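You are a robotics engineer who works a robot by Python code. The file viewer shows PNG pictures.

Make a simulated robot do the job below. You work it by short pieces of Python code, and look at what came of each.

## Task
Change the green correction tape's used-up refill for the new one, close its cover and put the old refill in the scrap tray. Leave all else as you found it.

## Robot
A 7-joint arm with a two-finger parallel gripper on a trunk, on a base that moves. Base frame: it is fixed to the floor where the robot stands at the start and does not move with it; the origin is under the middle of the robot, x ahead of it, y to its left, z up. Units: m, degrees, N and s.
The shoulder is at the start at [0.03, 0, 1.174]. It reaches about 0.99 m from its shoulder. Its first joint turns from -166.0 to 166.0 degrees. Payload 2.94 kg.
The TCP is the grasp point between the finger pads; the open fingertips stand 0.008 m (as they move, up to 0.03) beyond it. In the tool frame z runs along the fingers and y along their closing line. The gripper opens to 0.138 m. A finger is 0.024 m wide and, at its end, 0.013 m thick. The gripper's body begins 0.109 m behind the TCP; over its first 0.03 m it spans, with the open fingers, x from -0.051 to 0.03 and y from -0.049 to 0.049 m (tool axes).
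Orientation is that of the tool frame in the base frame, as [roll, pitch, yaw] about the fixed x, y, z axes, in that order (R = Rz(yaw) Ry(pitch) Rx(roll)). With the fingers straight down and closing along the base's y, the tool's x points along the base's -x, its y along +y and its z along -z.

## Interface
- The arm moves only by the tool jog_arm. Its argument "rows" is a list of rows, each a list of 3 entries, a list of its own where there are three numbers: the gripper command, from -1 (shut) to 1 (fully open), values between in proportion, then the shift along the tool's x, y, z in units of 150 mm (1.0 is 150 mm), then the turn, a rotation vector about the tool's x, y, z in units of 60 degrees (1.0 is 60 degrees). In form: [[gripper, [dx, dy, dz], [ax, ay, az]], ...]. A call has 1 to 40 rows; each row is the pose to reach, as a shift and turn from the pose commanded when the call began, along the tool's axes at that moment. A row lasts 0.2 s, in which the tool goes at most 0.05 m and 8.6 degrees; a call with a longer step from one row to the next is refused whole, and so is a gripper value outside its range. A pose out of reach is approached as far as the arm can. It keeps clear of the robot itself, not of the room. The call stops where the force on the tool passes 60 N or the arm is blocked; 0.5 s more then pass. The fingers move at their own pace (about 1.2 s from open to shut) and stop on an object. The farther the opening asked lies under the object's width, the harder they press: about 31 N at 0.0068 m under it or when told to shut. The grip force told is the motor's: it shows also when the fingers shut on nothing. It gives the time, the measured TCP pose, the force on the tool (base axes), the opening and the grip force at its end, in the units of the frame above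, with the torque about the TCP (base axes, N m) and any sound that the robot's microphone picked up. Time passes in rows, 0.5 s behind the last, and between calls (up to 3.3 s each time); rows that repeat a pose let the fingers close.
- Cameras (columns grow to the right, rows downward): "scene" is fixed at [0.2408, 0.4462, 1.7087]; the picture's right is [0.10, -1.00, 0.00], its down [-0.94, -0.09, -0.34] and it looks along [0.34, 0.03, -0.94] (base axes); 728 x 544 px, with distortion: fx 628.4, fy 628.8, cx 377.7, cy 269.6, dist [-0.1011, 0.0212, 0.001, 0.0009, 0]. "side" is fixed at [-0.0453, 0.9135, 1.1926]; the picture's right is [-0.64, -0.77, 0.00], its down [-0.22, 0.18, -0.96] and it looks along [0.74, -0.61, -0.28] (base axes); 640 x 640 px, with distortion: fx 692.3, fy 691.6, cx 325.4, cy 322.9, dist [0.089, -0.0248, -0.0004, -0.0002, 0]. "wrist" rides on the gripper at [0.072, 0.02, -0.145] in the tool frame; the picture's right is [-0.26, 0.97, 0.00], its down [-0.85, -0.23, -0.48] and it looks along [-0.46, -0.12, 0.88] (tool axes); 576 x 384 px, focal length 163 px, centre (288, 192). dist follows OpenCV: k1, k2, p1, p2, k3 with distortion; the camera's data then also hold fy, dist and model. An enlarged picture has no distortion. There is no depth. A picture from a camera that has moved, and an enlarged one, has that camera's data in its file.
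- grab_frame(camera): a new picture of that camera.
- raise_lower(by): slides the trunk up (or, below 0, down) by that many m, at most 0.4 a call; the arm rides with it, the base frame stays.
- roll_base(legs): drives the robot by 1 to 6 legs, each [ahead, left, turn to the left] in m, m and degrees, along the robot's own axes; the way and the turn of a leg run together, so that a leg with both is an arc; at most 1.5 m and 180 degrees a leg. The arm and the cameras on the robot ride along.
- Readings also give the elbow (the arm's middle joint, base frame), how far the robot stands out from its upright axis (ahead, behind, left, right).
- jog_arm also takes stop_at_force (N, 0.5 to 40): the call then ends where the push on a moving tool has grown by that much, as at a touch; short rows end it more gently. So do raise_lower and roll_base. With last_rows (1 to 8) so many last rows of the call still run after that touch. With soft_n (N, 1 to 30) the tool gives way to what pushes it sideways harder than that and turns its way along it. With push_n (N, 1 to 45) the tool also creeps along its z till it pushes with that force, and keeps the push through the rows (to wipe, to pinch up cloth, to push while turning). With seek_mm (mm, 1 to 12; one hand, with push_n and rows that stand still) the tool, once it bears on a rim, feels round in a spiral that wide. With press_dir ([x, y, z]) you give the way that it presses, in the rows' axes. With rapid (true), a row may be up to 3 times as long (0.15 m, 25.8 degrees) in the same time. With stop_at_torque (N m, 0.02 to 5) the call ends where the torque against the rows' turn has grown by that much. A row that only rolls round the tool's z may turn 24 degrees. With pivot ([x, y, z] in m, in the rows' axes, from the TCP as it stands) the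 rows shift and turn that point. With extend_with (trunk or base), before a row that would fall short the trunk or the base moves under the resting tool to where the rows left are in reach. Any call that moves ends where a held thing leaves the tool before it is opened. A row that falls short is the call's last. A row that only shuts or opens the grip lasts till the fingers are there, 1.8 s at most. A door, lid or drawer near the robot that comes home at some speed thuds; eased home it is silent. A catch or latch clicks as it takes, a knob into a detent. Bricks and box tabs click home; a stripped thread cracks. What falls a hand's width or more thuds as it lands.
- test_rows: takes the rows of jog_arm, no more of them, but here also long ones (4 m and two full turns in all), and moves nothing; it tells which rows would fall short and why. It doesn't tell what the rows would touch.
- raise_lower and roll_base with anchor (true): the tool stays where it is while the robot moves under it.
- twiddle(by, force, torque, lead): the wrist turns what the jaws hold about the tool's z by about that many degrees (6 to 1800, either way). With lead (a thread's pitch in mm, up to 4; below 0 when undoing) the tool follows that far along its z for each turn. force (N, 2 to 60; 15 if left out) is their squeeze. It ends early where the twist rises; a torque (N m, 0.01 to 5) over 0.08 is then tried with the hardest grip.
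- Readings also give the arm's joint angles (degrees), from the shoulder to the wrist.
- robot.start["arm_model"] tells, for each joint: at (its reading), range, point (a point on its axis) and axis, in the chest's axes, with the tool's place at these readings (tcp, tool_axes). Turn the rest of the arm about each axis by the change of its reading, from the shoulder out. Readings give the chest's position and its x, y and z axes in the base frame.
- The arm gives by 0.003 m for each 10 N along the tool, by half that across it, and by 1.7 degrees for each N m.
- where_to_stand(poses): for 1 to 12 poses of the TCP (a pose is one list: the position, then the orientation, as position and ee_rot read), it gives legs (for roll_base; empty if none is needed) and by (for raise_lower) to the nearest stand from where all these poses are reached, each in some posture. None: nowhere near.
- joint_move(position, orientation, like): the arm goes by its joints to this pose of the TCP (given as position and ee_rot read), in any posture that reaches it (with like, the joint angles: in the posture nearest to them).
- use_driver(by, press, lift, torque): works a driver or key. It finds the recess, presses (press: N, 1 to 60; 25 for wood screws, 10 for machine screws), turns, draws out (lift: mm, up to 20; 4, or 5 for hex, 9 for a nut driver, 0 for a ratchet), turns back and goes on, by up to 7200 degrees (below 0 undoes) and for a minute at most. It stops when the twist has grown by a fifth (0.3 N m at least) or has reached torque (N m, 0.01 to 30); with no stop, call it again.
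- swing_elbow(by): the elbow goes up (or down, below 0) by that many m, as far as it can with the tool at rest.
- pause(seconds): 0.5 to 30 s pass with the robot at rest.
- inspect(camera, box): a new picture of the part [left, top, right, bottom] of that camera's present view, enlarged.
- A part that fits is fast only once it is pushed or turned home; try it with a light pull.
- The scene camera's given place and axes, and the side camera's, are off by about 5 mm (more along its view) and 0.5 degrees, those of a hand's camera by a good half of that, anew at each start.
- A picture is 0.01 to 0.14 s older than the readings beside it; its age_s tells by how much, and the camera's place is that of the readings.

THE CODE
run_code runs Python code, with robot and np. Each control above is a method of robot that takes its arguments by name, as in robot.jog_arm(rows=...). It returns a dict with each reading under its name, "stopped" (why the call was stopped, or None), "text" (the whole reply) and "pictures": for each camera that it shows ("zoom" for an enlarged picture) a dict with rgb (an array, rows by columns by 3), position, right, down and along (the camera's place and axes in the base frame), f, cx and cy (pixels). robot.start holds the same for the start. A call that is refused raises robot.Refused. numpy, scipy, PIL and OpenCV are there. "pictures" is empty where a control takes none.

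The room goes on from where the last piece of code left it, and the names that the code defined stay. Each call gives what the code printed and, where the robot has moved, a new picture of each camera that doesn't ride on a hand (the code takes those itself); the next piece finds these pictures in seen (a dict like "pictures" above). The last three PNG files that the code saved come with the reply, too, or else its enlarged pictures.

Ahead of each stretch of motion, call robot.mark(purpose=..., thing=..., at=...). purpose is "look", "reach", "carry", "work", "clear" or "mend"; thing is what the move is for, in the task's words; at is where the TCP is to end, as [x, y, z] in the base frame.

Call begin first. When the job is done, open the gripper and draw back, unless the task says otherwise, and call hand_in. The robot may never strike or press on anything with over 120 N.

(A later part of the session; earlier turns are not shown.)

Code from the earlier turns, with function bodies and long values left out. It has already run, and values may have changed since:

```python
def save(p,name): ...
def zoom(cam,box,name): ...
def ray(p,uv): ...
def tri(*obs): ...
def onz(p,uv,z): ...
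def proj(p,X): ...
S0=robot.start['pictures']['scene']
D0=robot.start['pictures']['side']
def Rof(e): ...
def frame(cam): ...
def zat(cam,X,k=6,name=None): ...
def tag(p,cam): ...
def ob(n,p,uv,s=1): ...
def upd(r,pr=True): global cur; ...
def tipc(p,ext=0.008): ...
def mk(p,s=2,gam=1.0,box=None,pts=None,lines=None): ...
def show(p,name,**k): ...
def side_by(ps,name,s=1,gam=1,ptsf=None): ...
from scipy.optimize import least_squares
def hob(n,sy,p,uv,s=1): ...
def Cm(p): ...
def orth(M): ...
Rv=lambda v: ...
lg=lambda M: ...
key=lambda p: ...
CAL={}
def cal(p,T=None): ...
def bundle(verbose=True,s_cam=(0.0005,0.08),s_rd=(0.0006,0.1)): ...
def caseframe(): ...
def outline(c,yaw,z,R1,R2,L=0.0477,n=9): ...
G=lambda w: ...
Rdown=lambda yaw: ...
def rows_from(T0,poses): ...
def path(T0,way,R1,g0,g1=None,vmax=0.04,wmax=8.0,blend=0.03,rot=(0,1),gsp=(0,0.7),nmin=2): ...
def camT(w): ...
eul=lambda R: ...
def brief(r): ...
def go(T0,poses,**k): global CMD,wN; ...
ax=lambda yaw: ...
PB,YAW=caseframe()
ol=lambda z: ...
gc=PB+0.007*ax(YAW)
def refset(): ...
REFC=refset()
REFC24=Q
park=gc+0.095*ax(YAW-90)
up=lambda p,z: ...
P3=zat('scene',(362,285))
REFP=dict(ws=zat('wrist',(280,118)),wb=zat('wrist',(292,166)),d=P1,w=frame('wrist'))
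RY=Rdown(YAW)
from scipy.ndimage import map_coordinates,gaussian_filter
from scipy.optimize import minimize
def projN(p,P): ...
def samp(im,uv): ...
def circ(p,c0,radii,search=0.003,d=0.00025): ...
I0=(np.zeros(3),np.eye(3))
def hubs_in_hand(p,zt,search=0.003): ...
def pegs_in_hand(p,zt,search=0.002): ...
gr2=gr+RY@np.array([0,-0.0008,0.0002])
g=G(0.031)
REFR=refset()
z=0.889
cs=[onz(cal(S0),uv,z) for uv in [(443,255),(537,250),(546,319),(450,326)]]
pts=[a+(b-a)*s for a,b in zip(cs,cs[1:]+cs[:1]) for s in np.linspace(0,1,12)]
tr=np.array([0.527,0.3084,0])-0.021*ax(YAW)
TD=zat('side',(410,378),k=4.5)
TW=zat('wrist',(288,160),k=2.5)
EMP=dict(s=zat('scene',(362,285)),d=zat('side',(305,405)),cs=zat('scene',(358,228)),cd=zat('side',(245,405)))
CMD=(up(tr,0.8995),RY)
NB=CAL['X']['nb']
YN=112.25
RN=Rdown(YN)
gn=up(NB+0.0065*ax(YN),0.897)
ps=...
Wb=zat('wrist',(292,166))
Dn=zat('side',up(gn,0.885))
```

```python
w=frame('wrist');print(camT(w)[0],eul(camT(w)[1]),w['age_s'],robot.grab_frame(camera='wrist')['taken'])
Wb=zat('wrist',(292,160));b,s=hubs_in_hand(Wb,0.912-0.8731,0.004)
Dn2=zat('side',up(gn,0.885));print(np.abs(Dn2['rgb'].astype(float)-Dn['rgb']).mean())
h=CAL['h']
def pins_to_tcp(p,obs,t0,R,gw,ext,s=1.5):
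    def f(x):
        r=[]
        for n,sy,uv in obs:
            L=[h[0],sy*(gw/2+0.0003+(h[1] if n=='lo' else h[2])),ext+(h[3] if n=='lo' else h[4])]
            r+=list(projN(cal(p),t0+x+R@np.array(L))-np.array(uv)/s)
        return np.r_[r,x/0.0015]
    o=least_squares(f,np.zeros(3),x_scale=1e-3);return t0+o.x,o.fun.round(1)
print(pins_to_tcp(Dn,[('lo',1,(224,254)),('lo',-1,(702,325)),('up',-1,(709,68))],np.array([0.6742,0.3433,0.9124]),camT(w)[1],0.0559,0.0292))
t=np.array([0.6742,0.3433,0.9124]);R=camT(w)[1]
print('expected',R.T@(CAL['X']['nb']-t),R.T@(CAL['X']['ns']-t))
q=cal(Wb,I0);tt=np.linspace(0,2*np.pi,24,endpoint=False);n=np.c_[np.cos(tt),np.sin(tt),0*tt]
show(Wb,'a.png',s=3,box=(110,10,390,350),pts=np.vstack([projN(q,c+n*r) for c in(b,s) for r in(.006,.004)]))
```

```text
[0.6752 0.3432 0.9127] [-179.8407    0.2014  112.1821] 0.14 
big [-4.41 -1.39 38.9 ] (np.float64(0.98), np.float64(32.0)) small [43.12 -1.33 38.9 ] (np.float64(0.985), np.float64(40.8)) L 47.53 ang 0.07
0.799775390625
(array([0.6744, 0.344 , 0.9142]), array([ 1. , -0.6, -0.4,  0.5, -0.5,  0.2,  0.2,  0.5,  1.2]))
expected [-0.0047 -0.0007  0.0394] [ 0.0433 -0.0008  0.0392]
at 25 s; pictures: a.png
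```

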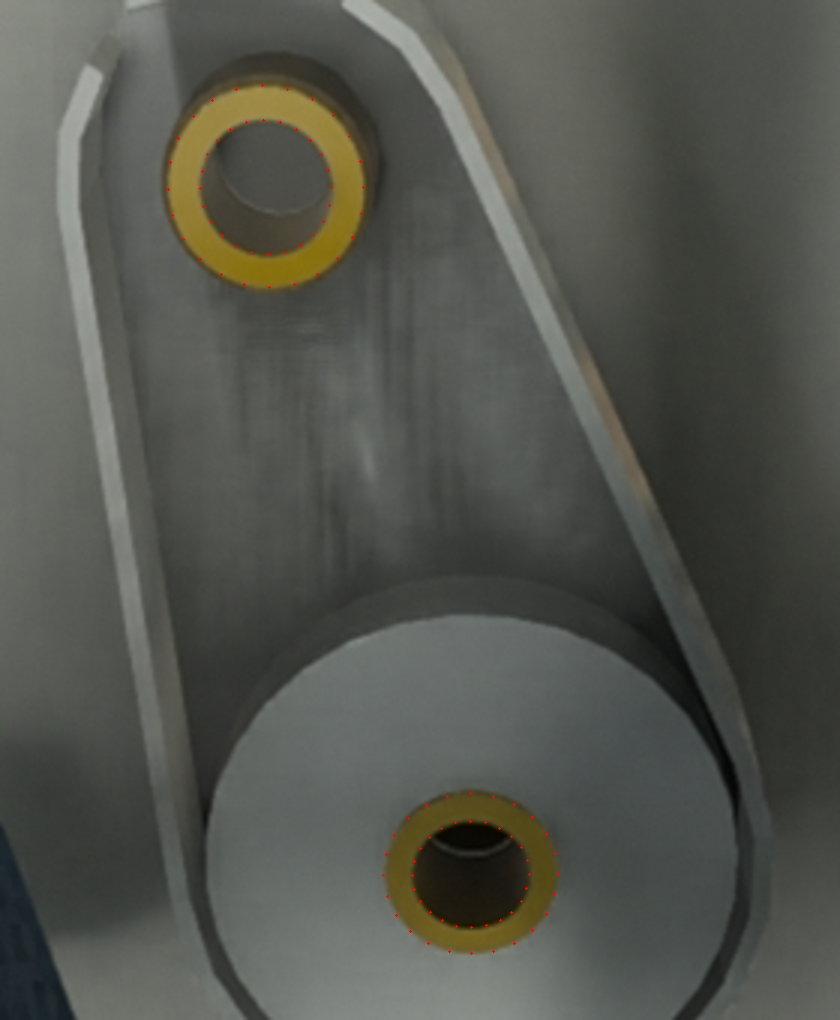

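```python
r=upd(robot.pause(seconds=0.5),False);brief(r)
w=frame('wrist');print(camT(w)[0],eul(camT(w)[1]),w['age_s'])
Wb=zat('wrist',(292,160));b,s=hubs_in_hand(Wb,0.912-0.8731,0.004)
```

```text
clock: 25.4
position: [0.6734, 0.3433, 0.9126]
ee_rot: [-179.9, 0.2, 112.3]
ft_force: [1.3, -0.1, 1.0]
mean force: [0.11, 0.0, 0.15]
wrist_torque: [0.0, 0.0, 0.03]
grip_width: 0.0559
grasp_force: 0.0
joint angles: [-22.3, 49.4, -6.6, 80.7, 6.2, 50.4, 82.0]
chest position: [0.0891, 0.1607, 1.1739]
[0.6753 0.3432 0.9131] [-179.908     0.2063  112.173 ] 0.118
big [-4.77 -1.23 38.9 ] (np.float64(0.981), np.float64(29.8)) small [42.88 -1.19 38.9 ] (np.float64(0.988), np.float64(38.7)) L 47.65 ang 0.06
at 25 s; pictures: scene, side, 236_zoom.png
```

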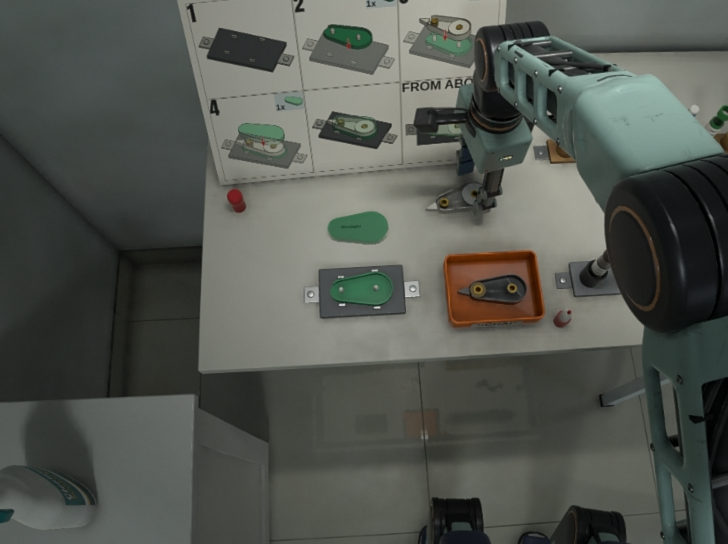

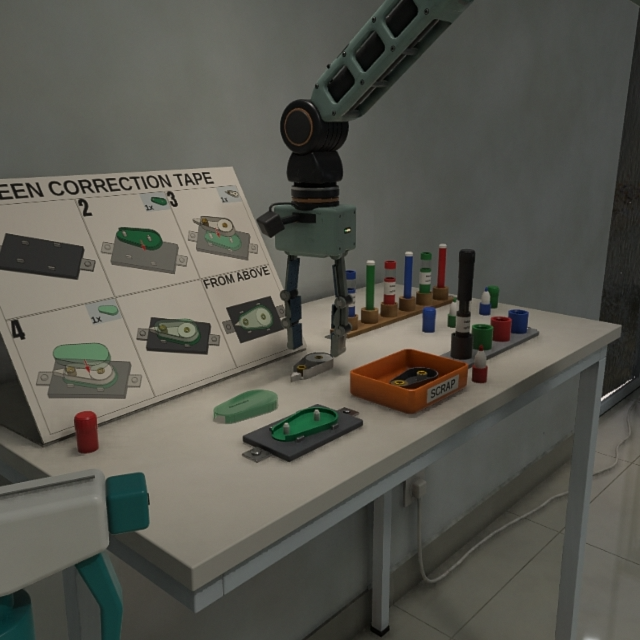

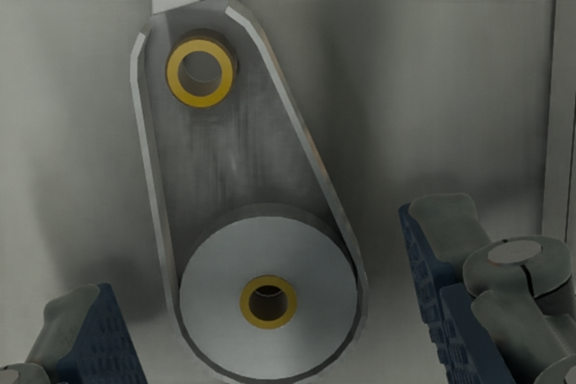

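```python
gn2=CMD[0]+RN@np.array([0.0009,-0.0011,0.0163]);g=G(0.031)
ps=path(CMD,[gn2],RN,G(0.056),G(0.053),vmax=0.008)+[(G(0.047),gn2,RN),(g,gn2,RN)]
robot.mark(purpose='reach',thing="new refill",at=gn2.tolist())
r=go(CMD,ps)
Wb=zat('wrist',(292,160));b,s=hubs_in_hand(Wb,0.0238);show(Wb,'a.png')
Dn=zat('side',up(gn,0.885));show(Dn,'c.png',s=1.5,gam=.7)
```

```text
clock: 27.2
position: [0.6732, 0.3439, 0.8962]
ee_rot: [-179.9, 0.2, 112.3]
ft_force: [0.4, 0.6, 0.3]
mean force: [-0.08, 0.13, 0.0]
wrist_torque: [-0.08, 0.03, 0.0]
grip_width: 0.0421
grasp_force: 30.2
joint angles: [-22.4, 50.6, -6.5, 81.3, 6.4, 48.5, 81.9]
joints allow a turn about the tool's z of: [120.0, -290.0]
chest position: [0.089, 0.1606, 1.174]
rows 5 aim [0.6714 0.345  0.8957] [-180.      0.    112.25] by cam [0.673  0.3431 0.8962] [-179.91    0.26  112.16]
big [-5.66 -0.05 23.8 ] (np.float64(0.983), np.float64(26.1)) small [42.23  0.78 23.8 ] (np.float64(0.993), np.float64(38.6)) L 47.9 ang 0.99
at 27 s; pictures: scene, side, a.png, c.png
```

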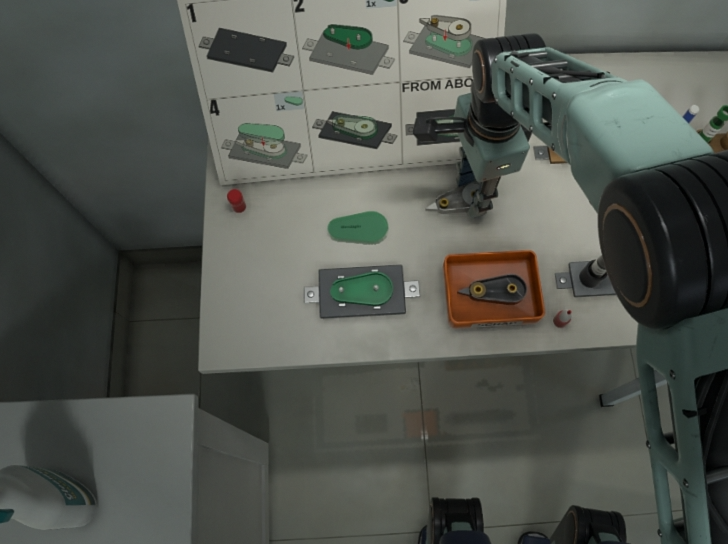

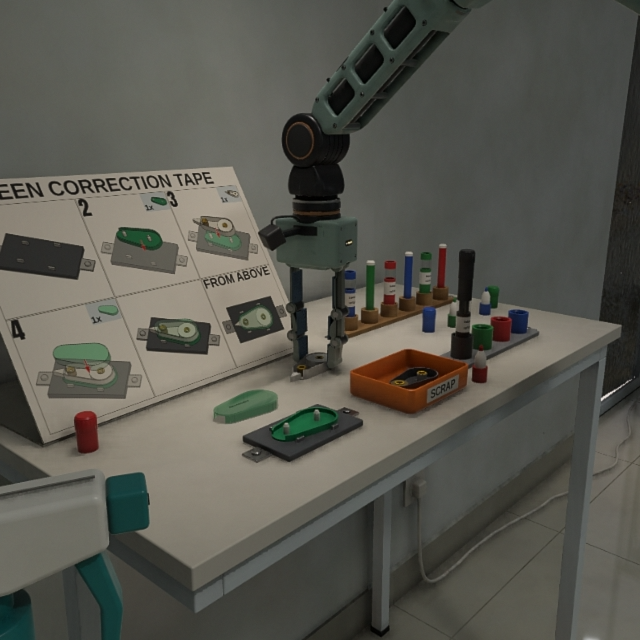

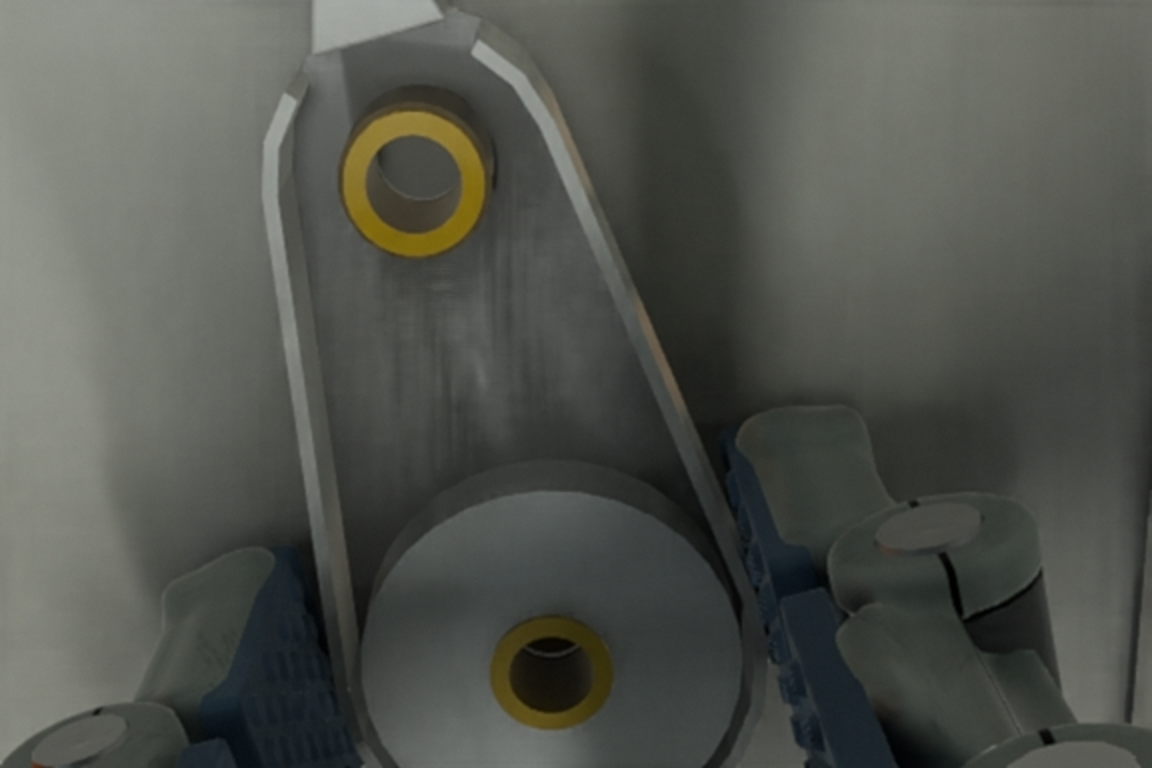

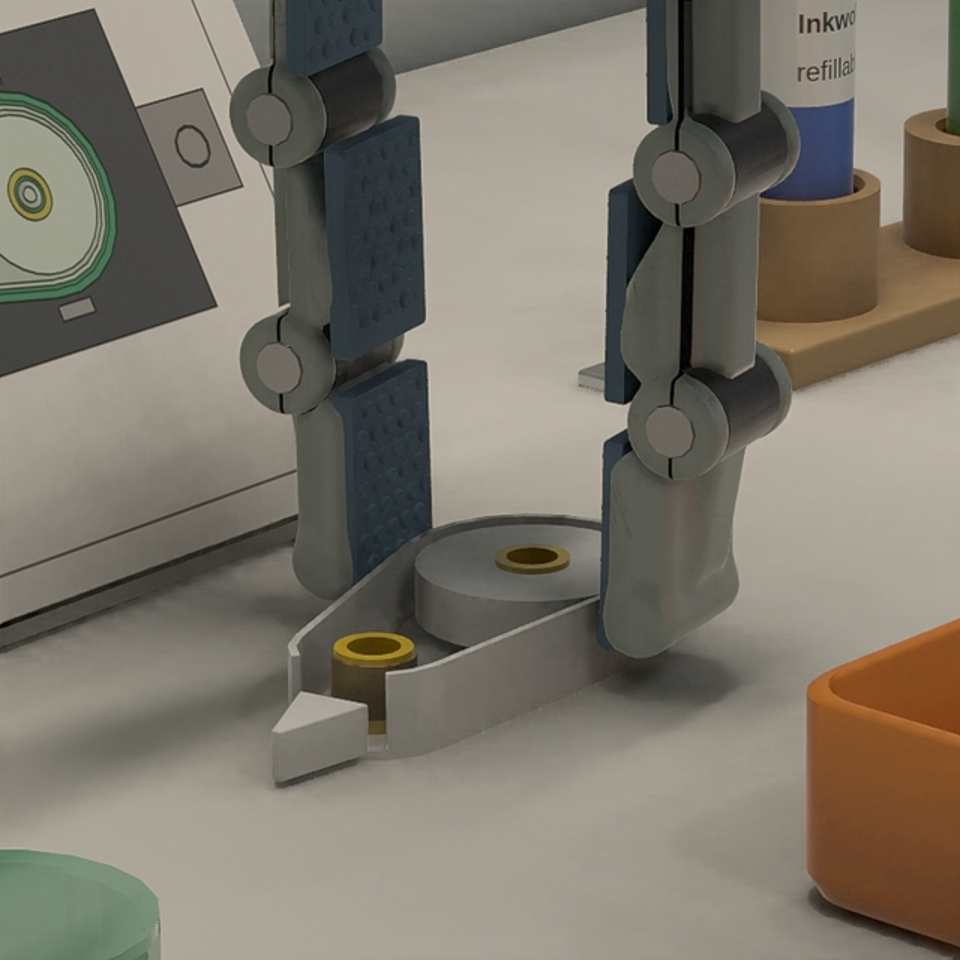

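```python
RI=Rdown(YAW+0.9)
ps=path(CMD,[up(gn2,0.952),up(gc,0.952),up(gc,0.926)],RI,g,vmax=0.035,blend=0.028,rot=(0.12,0.85))+[(g,up(gc,0.9235),RI),(g,up(gc,0.9228),RI)]
robot.mark(purpose='carry',thing="new refill",at=up(gc,0.9228).tolist())
r=go(CMD,ps)
Q=refset();side_by([Q['ws'],Q['wb']],'a.png',gam=.8,s=1.3);show(Q['d'],'b.png',s=1.5,gam=.6);show(Q['s'],'c.png',s=1.5,gam=.7)
hubs_in_hand(Q['wb'],0.0238)
def hub_world(Q,z,refs=None):
    X=CAL['X'];a=circ(cal(Q['s']),up(X['ps'],z),[.006,.004],0.003);b=circ(cal(Q['d']),up(X['ps'],z),[.006,.004],0.005,d=0.0004)
    P,e=tri((cal(Q['s']),a[1]),(cal(Q['d']),b[1]));print('small hub',P,e,'off peg (case axes, mm)',(RY.T@(P-X['ps'])*1e3).round(2),a[2:],b[2:]);return P
hub_world(Q,0.898);print('old, seated:');hub_world(REFR,0.8828)
```

```text
clock: 30.4
position: [0.5135, 0.474, 0.9235]
ee_rot: [-179.9, 0.1, 99.7]
ft_force: [0.3, 0.7, -0.7]
wrist_torque: [0.01, -0.01, -0.01]
grip_width: 0.0421
grasp_force: 30.3
joint angles: [-45.4, 38.3, -9.3, 100.8, 8.7, 41.7, 111.9]
joints allow a turn about the tool's z of: [100.0, -340.0]
chest position: [0.0891, 0.1606, 1.1739]
rows 13 aim [0.5138 0.4771 0.9228] [180.     0.    99.62] by cam [0.5139 0.4747 0.9237] [-179.87    0.06   99.8 ]
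big [-5.68 -0.03 23.8 ] (np.float64(0.985), np.float64(29.3)) small [42.24  0.78 23.8 ] (np.float64(0.995), np.float64(37.7)) L 47.93 ang 0.97
small hub [0.5069 0.5162 0.8994] [np.float64(0.1), np.float64(0.1)] off peg (case axes, mm) [ -1.45  -0.9  -18.41] (np.float64(1.014), np.float64(28.0)) (np.float64(1.014), np.float64(27.7))
old, seated:
small hub [0.5073 0.5177 0.8834] [np.float64(0.1), np.float64(0.1)] off peg (case axes, mm) [ 0.04 -0.29 -2.43] (np.float64(1.012), np.float64(27.4)) (np.float64(1.013), np.float64(29.3))
at 30 s; pictures: scene, side, a.png, b.png, c.png
```

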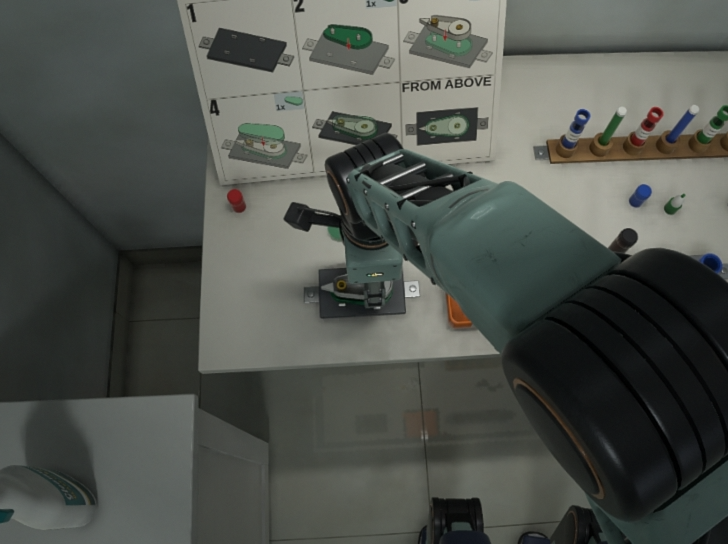

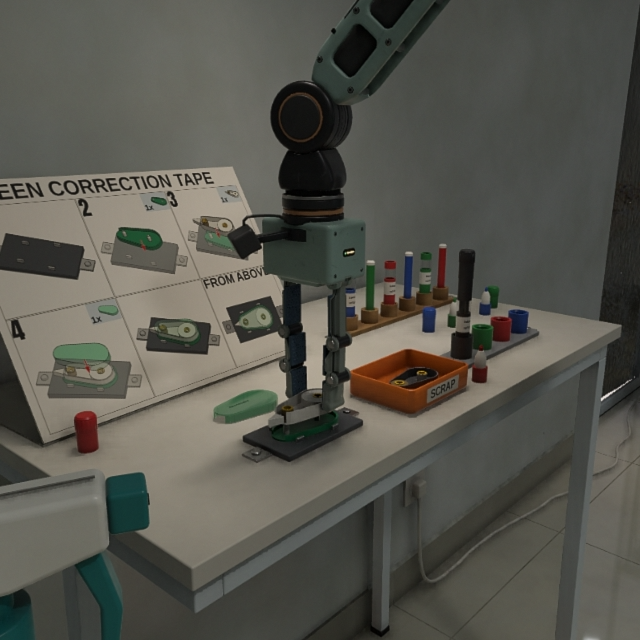

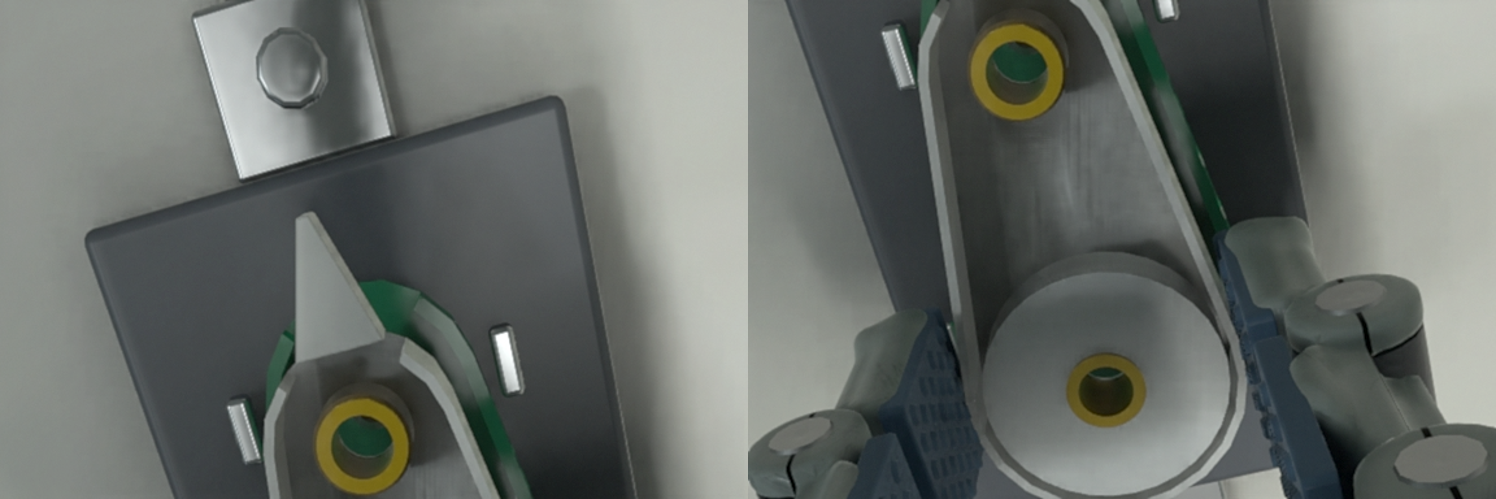

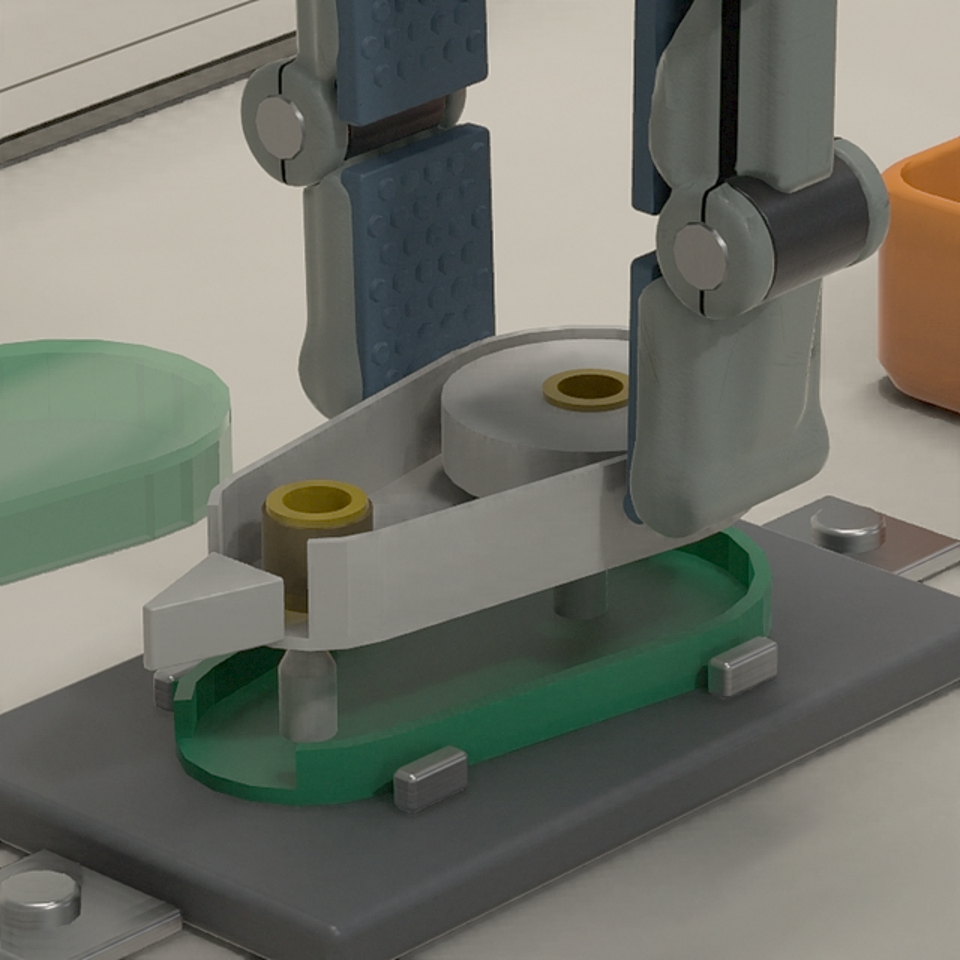

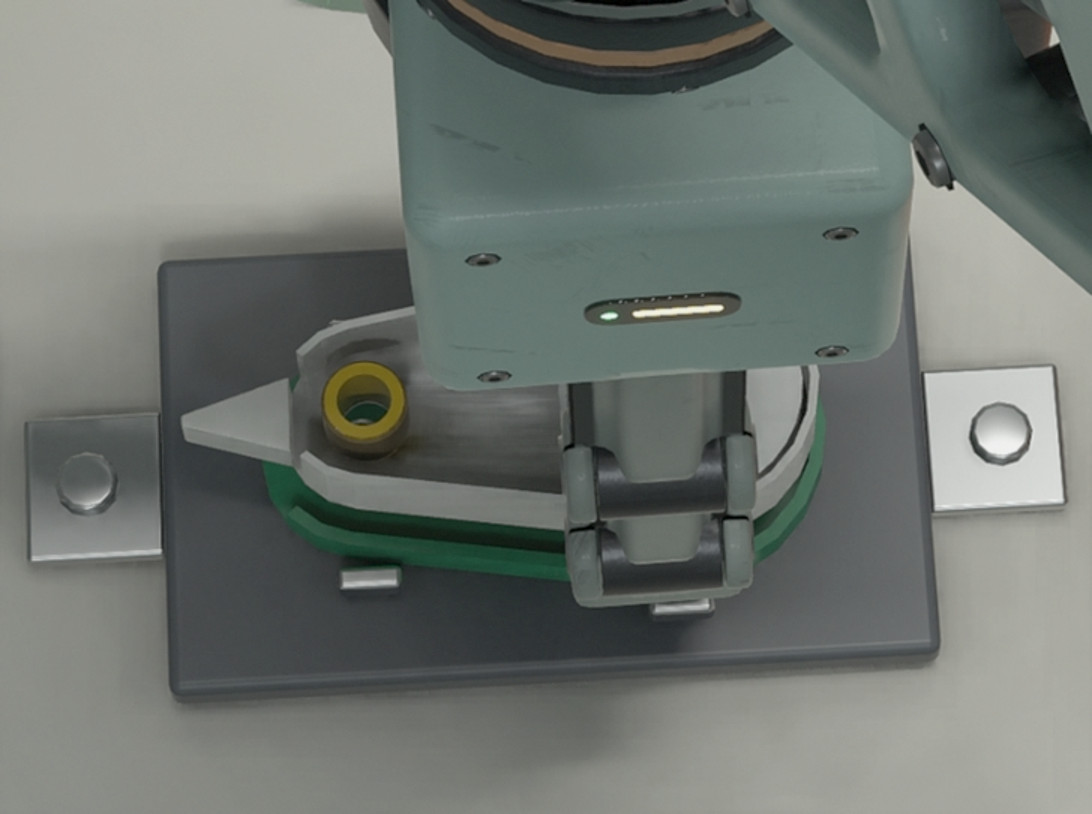

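```python
RI2=Rdown(YAW+0.8);b0=CMD[0]+RY@np.array([0.0014,0.00075,0])
ps=[(g,(CMD[0]+2*b0)/3-[0,0,0.001],RI2)]+[(g,b0-[0,0,d/1000],RI2) for d in (2.5,4.5,6.5,8.5,10.5,12.5,14.2,15.5,16.5,17.5,18.5,19.2)]
robot.mark(purpose='work',thing="new refill",at=(b0-[0,0,0.016]).tolist())
r=go(CMD,ps,stop_at_force=8)
Q=refset();side_by([Q['ws'],Q['wb']],'a.png',gam=.8,s=1.3);show(Q['d'],'b.png',s=1.5,gam=.6);show(Q['s'],'c.png',s=1.5,gam=.7)
hubs_in_hand(Q['wb'],0.0238);pegs_in_hand(Q['wb'],0.0256);hub_world(Q,0.8834)
```

```text
clock: 33.7
position: [0.514, 0.4774, 0.9071]
ee_rot: [-179.9, 0.1, 99.7]
ft_force: [0.4, -0.9, 0.9]
wrist_torque: [-0.01, 0.02, 0.02]
grip_width: 0.0421
grasp_force: 29.8
joint angles: [-45.3, 40.4, -9.1, 100.4, 9.1, 40.1, 111.8]
joints allow a turn about the tool's z of: [100.0, -340.0]
chest position: [0.089, 0.1606, 1.1739]
stopped in row 13: the force on the tool changed by as much as was asked; the commanded pose now lies on the row's line, as far along as the tool got
rows 13 aim [0.5144 0.4786 0.9036] [180.     0.    99.52] by cam [0.5156 0.4765 0.908 ] [-179.97    0.05   99.81]
big [-5.67 -0.03 23.8 ] (np.float64(0.985), np.float64(24.4)) small [42.24  0.79 23.8 ] (np.float64(0.995), np.float64(33.9)) L 47.92 ang 0.97
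peg big [-6.03 -0.79 25.6 ] (np.float64(1.061), np.float64(16.7)) small [41.88  0.12 25.6 ] (np.float64(1.061), np.float64(24.4)) L 47.92 ang 1.09
small hub [0.508  0.5181 0.8832] [np.float64(0.1), np.float64(0.1)] off peg (case axes, mm) [ 0.27  0.51 -2.22] (np.float64(1.011), np.float64(28.7)) (np.float64(1.01), np.float64(27.4))
at 34 s; pictures: scene, side, a.png, b.png, c.png
```

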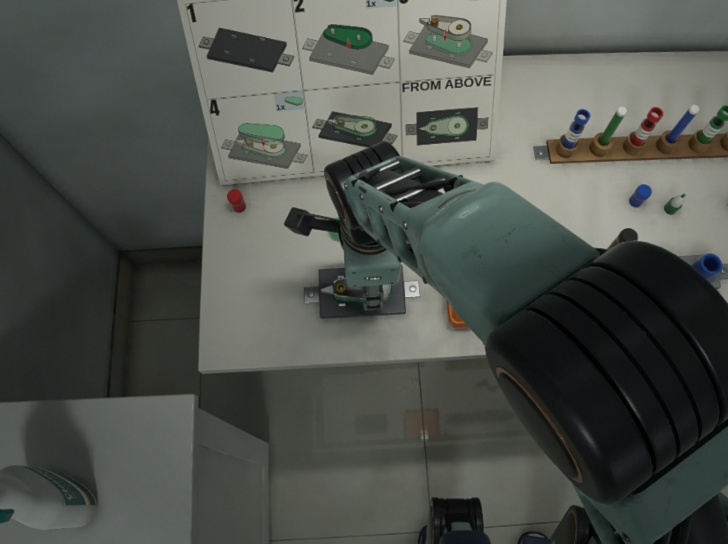

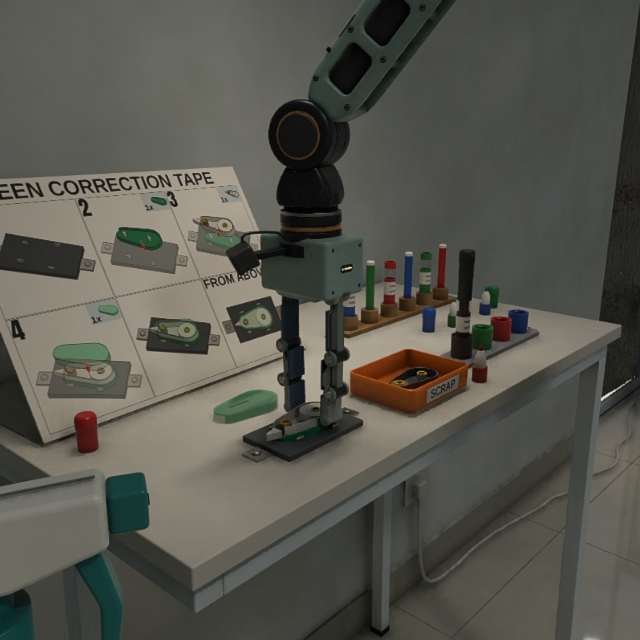

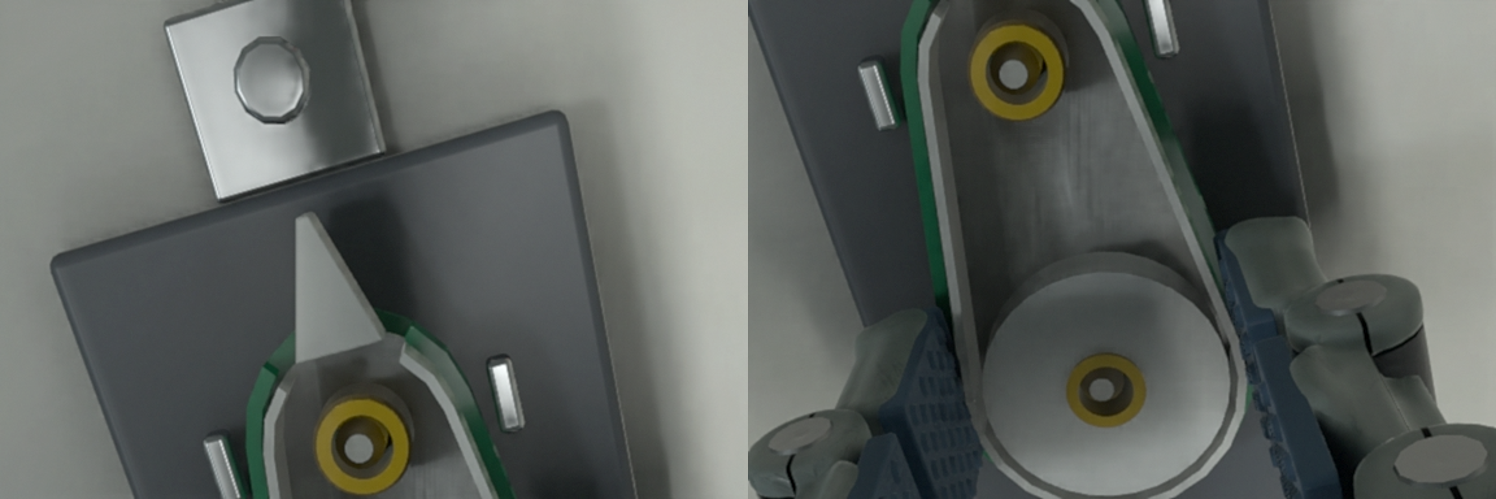

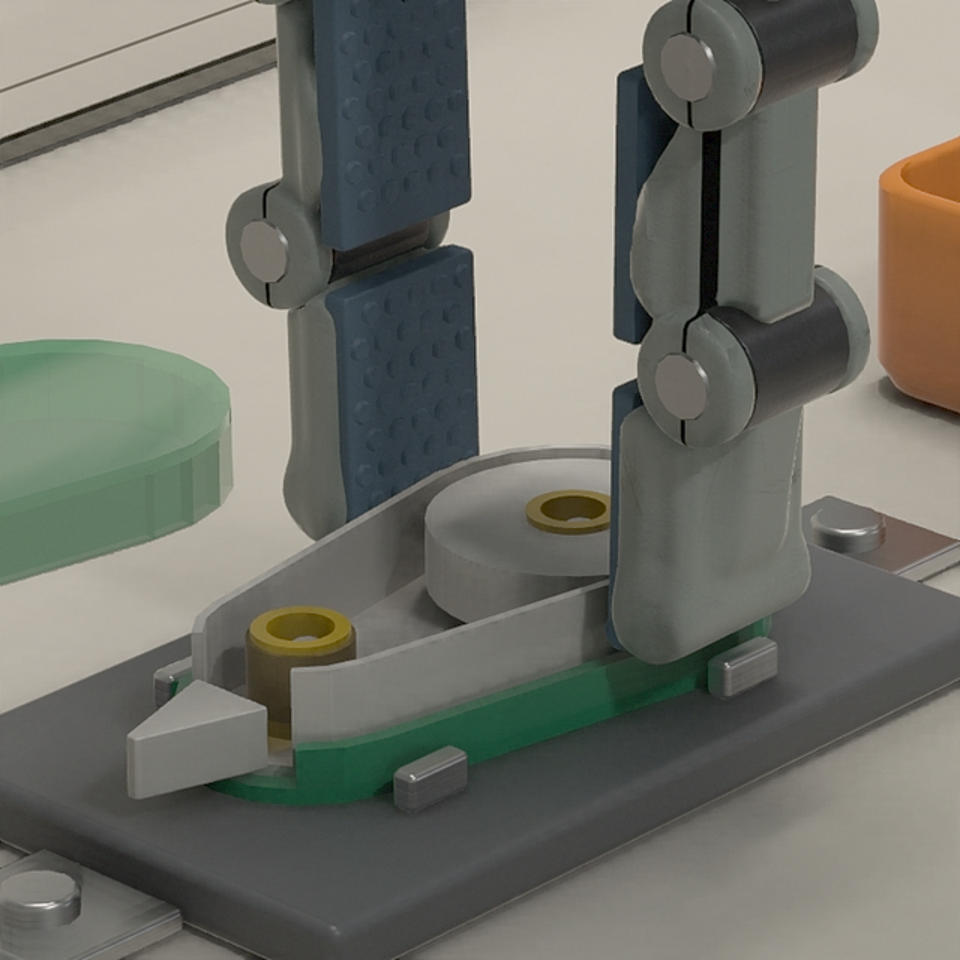

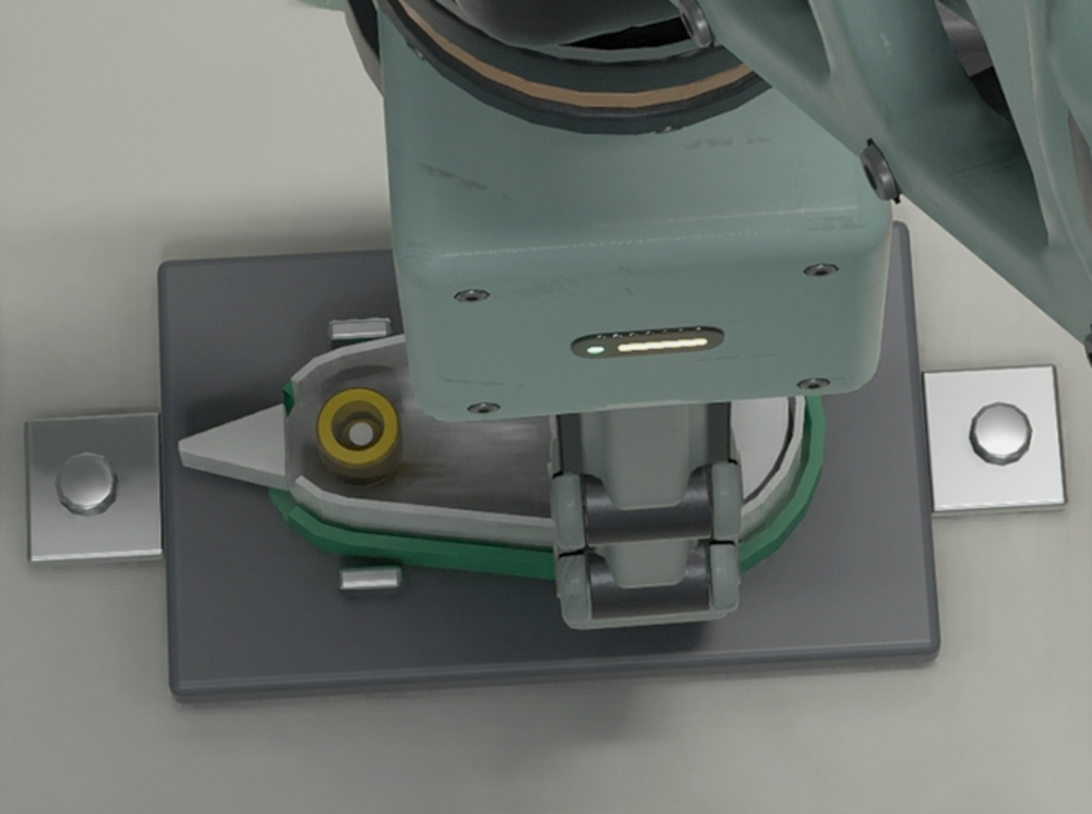

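```python
CMD=(up(b0,0.9064),RI2)
b1=CMD[0]+RY@np.array([-0.0003,-0.0006,-0.0001])
robot.mark(purpose='clear',thing="new refill",at=b1.tolist())
ps=[(g,b1,RI2),(G(0.044),b1,RI2),(G(0.054),b1,RI2)]
pk=park+0.0006*ax(YAW)
ps+=path((b1,RI2),[up(b1,0.945),up(pk,0.945),up(pk,0.906)],RY,G(0.054),G(0.061),vmax=0.025,blend=0.02,gsp=(0.1,0.6),rot=(0.3,0.8))+[(G(0.061),up(pk,0.904),RY)]
robot.mark(purpose='reach',thing="green correction tape's cover",at=up(pk,0.904).tolist())
r=go(CMD,ps)
N1=dict(s=zat('scene',(362,285)),d=zat('side',(305,405)));Ps=hub_world(N1,0.8834)
X=CAL['X']
for n in('pb','ps'):
    c=circ(cal(N1['s']),up(X[n],0.8832),[.006,.004],0.0015);c0=circ(cal(P3),up(X[n],0.8832),[.006,.004],0.0015);print(n,'new vs old seat',(RY.T@(c[0]-c0[0])*1e3).round(2))
    cd=circ(cal(N1['d']),up(X[n],0.8832),[.006,.004],0.003,d=.0004);print('  height',tri((cal(N1['s']),c[1]),(cal(N1['d']),cd[1])))
show(N1['s'],'a.png',s=1.5,gam=.7);show(N1['d'],'b.png',s=1.5,gam=.6)
Wb=zat('wrist',(292,160));show(Wb,'c.png')
```

```text
clock: 36.9
position: [0.6083, 0.4906, 0.9033]
ee_rot: [-179.6, 0.2, 98.7]
ft_force: [-0.7, -0.2, 0.5]
wrist_torque: [0.01, 0.02, 0.0]
grip_width: 0.06
grasp_force: 0.0
joint angles: [-39.8, 51.5, -9.7, 78.7, 9.8, 51.0, 108.9]
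joints allow a turn about the tool's z of: [90.0, -320.0]
chest position: [0.0891, 0.1607, 1.1739]
rows 13 aim [0.6076 0.492  0.904 ] [180.     0.    98.72] by cam [0.6088 0.4898 0.9023] [-179.62    0.13   98.76]
small hub [0.5081 0.5181 0.8832] [np.float64(0.1), np.float64(0.1)] off peg (case axes, mm) [ 0.26  0.54 -2.22] (np.float64(1.009), np.float64(37.5)) (np.float64(1.012), np.float64(39.7))
pb new vs old seat [0.51 0.5  0.  ]
  height (array([0.5154, 0.4707, 0.8832]), [np.float64(0.1), np.float64(0.1)])
ps new vs old seat [0.51 0.44 0.  ]
  height (array([0.5081, 0.5181, 0.8832]), [np.float64(0.1), np.float64(0.1)])
at 37 s; pictures: scene, side, a.png, b.png, c.png
```

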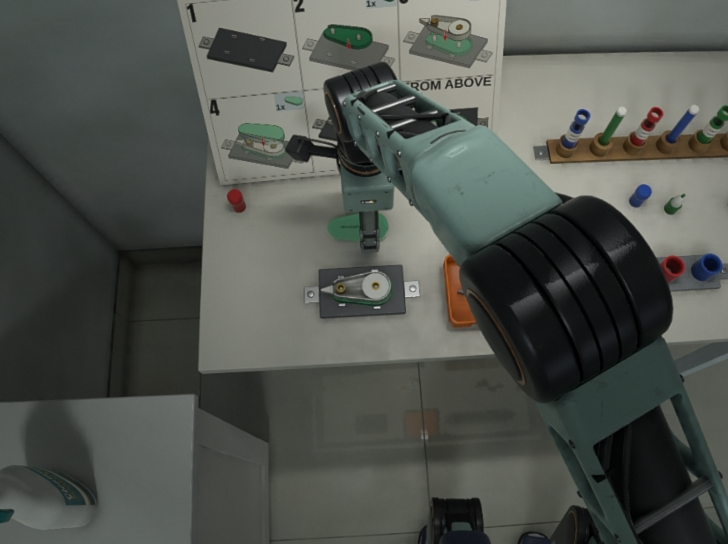

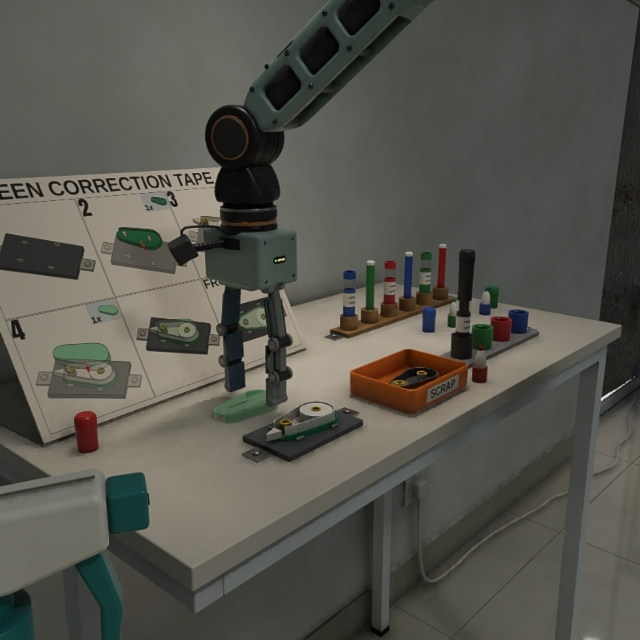

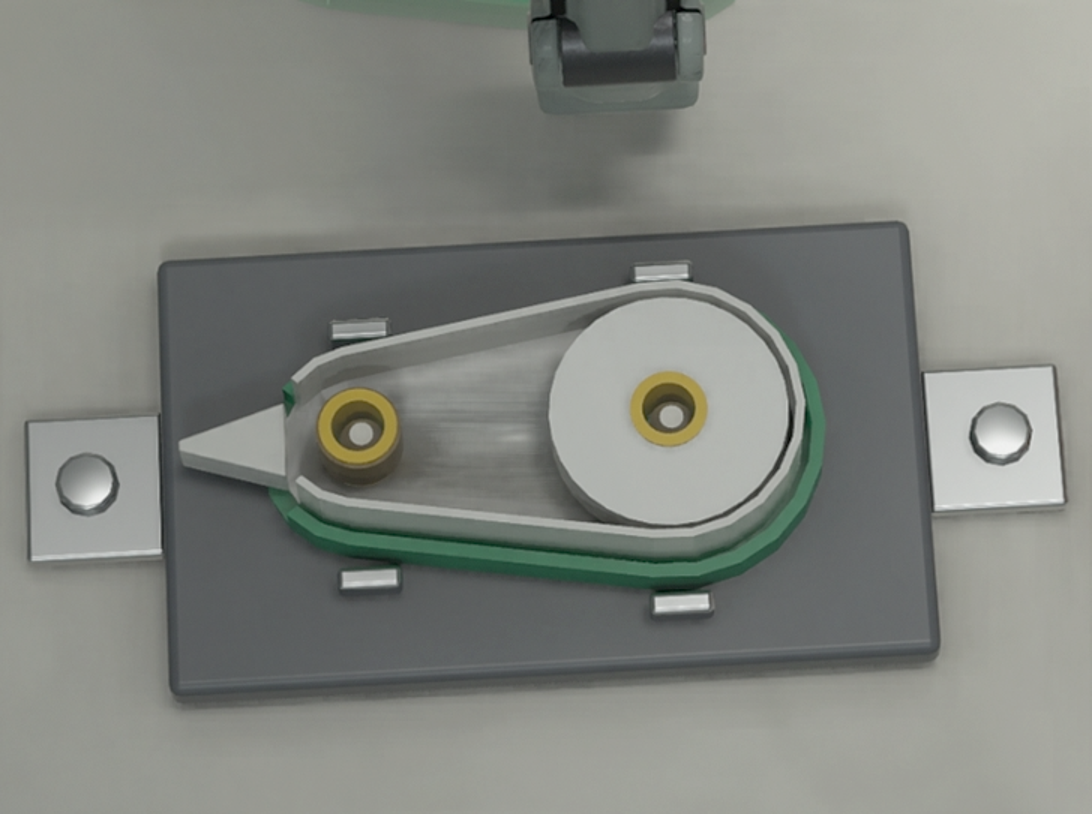

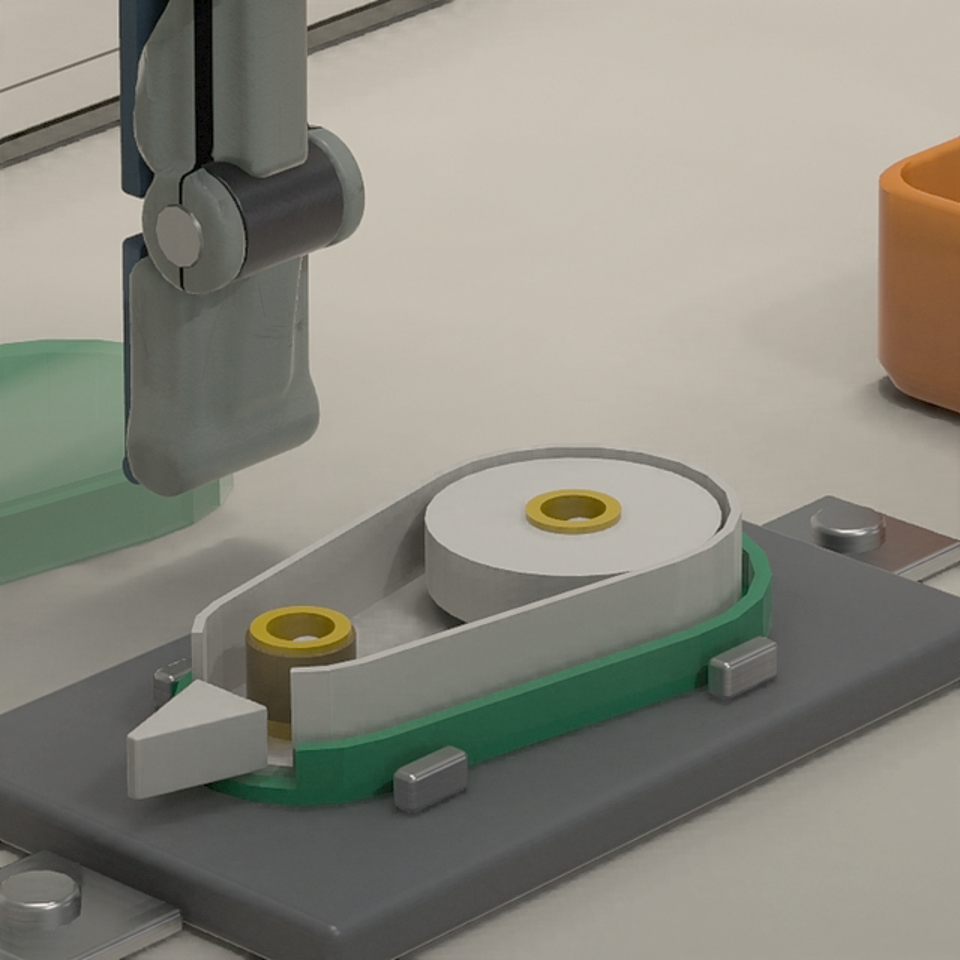

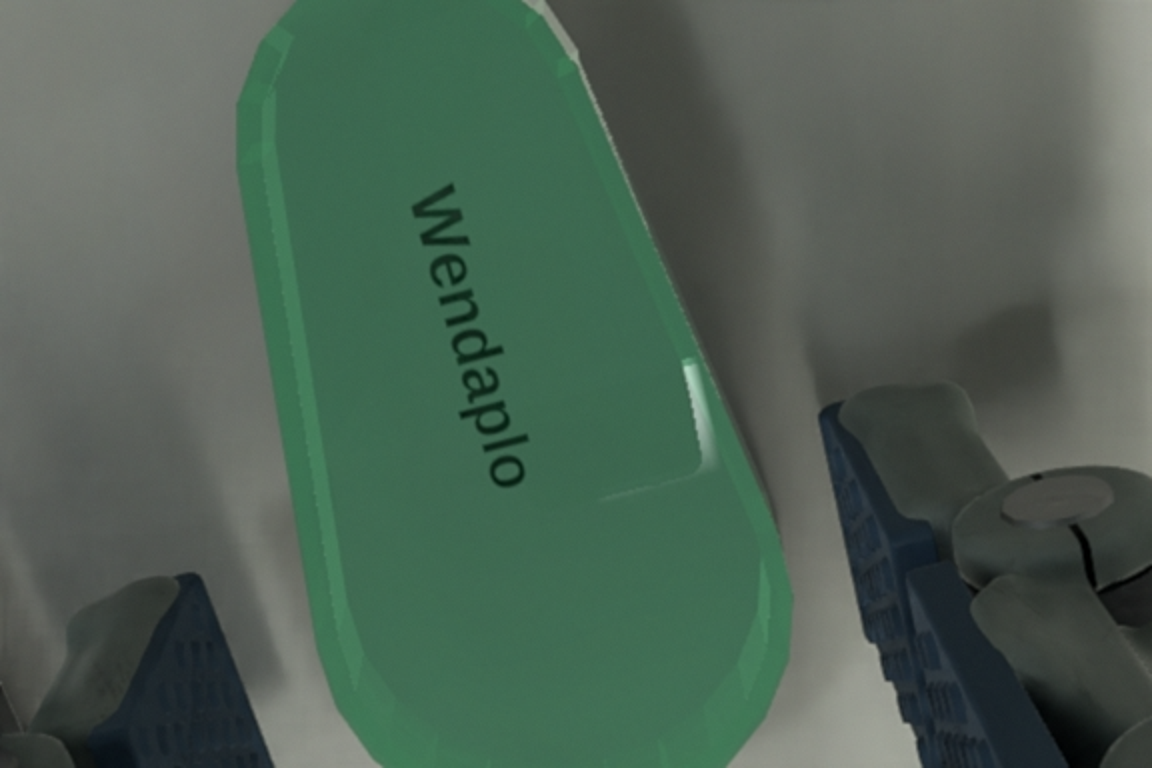

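```python
def gray(p):
    im=np.log(np.asarray(p['rgb']).astype(float)[...,1]+5);return gaussian_filter(im,0.8)-gaussian_filter(im,4)
def sg(im,uv): return map_coordinates(im,[uv[...,1]-0.5,uv[...,0]-0.5],order=1,mode='nearest')
def textgrid(x0=0.007,x1=0.042):
    a,b=np.meshgrid(np.arange(x0,x1,0.0002),np.arange(-0.0045,0.0045,0.0002));return np.c_[a.ravel(),b.ravel(),0*a.ravel()]
def fit_text(pairs,Tref,init,xr=None,fixz=False):
    "pairs: (ref picture, new picture); the move (mm, deg) is in the cover's reference axes about the big hub"
    t,R=Tref;D=[]
    for i,(a,b) in enumerate(pairs):
        P=textgrid(*(xr[i] if xr else ()));v=sg(gray(a),projN(a,t+P@R.T));v=(v-v.mean())/v.std();D.append((P,v,b,gray(b)))
    def sc(x,det=False):
        z=init[2] if fixz else x[2];s=[]
        for P,v,b,im in D:
            w=sg(im,projN(b,t+(P@Rof([0,0,x[3]]).T+np.array([x[0],x[1],z])*1e-3)@R.T));s.append(np.mean(v*(w-w.mean()))/w.std())
        return s if det else -sum(s)
    gs=np.arange(-3,3.01,0.5);zs=[0] if len(pairs)==1 else np.arange(-1.5,1.6,0.5)
    x0=np.array(min((sc(np.array(init)+[a,b,c,0]),a,b,c,0) for a in gs for b in gs for c in zs)[1:])+init
    for k in range(2):
        x0=minimize(sc,x0,method='Nelder-Mead',options=dict(initial_simplex=np.r_[[x0],x0+0.3*np.eye(4)],xatol=.003,fatol=1e-6)).x
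    if fixz:x0[2]=init[2]
    return x0.round(2),np.round(sc(x0,True),3)
THC=(np.array([-0.0056,-0.00005,0.0203]),Rof([0,0,0.1]))
print('24 up',fit_text([(cal(REFC['wb'],I0),cal(REFC24['wb'],I0))],THC,[0,0,0,0]))
print('parked',fit_text([(cal(REFC['wb'],I0),cal(REFP['wb'],I0))],THC,[0,0,0,0]))
print('now',fit_text([(cal(REFP['wb'],I0),cal(Wb,I0))],THC,[0,0,11.5,0]))
```

```text
24 up (array([ 0.01, -0.01,  0.  ,  0.  ]), array([0.998]))
parked (array([-0.01, -0.01,  0.01, -0.  ]), array([0.997]))
now (array([ 0.93,  0.6 , 11.75,  0.08]), array([0.995]))
at 37 s; pictures: none, as the robot has not moved
```

```python
pk2=CMD[0]+RY@np.array([0.0008,0.0003,0.0117]);g=G(0.036)
ps=path(CMD,[pk2],RY,G(0.061),G(0.058),vmax=0.007)+[(G(0.052),pk2,RY),(g,pk2,RY)]
robot.mark(purpose='reach',thing="green correction tape's cover",at=pk2.tolist())
r=go(CMD,ps)
Wb=zat('wrist',(292,166));Ws=zat('wrist',(280,118));print(fit_text([(cal(REFP['wb'],I0),cal(Wb,I0))],THC,[0,0,0,0]))
side_by([REFP['wb'],Wb],'a.png',s=1.3);side_by([REFP['ws'],Ws],'b.png',s=1.3)
show(zat('side',up(park,0.875)+0.015*ax(YAW)),'c.png',s=1.5,gam=.6)
```

```text
clock: 38.4
position: [0.6068, 0.4912, 0.8912]
ee_rot: [179.9, 0.2, 98.7]
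ft_force: [-0.6, -0.2, 0.0]
mean force: [-0.31, -0.04, -0.01]
wrist_torque: [0.04, 0.02, 0.01]
grip_width: 0.0473
grasp_force: 30.4
joint angles: [-40.0, 52.2, -9.7, 79.5, 9.9, 49.0, 109.0]
joints allow a turn about the tool's z of: [90.0, -320.0]
chest position: [0.0891, 0.1606, 1.1739]
rows 4 aim [0.6078 0.4929 0.8923] [180.     0.    98.72] by cam [0.607  0.4904 0.8913] [179.88   0.02  98.69]
(array([1.33, 0.01, 0.06, 0.59]), array([0.997]))
at 38 s; pictures: scene, side, a.png, b.png, c.png
```

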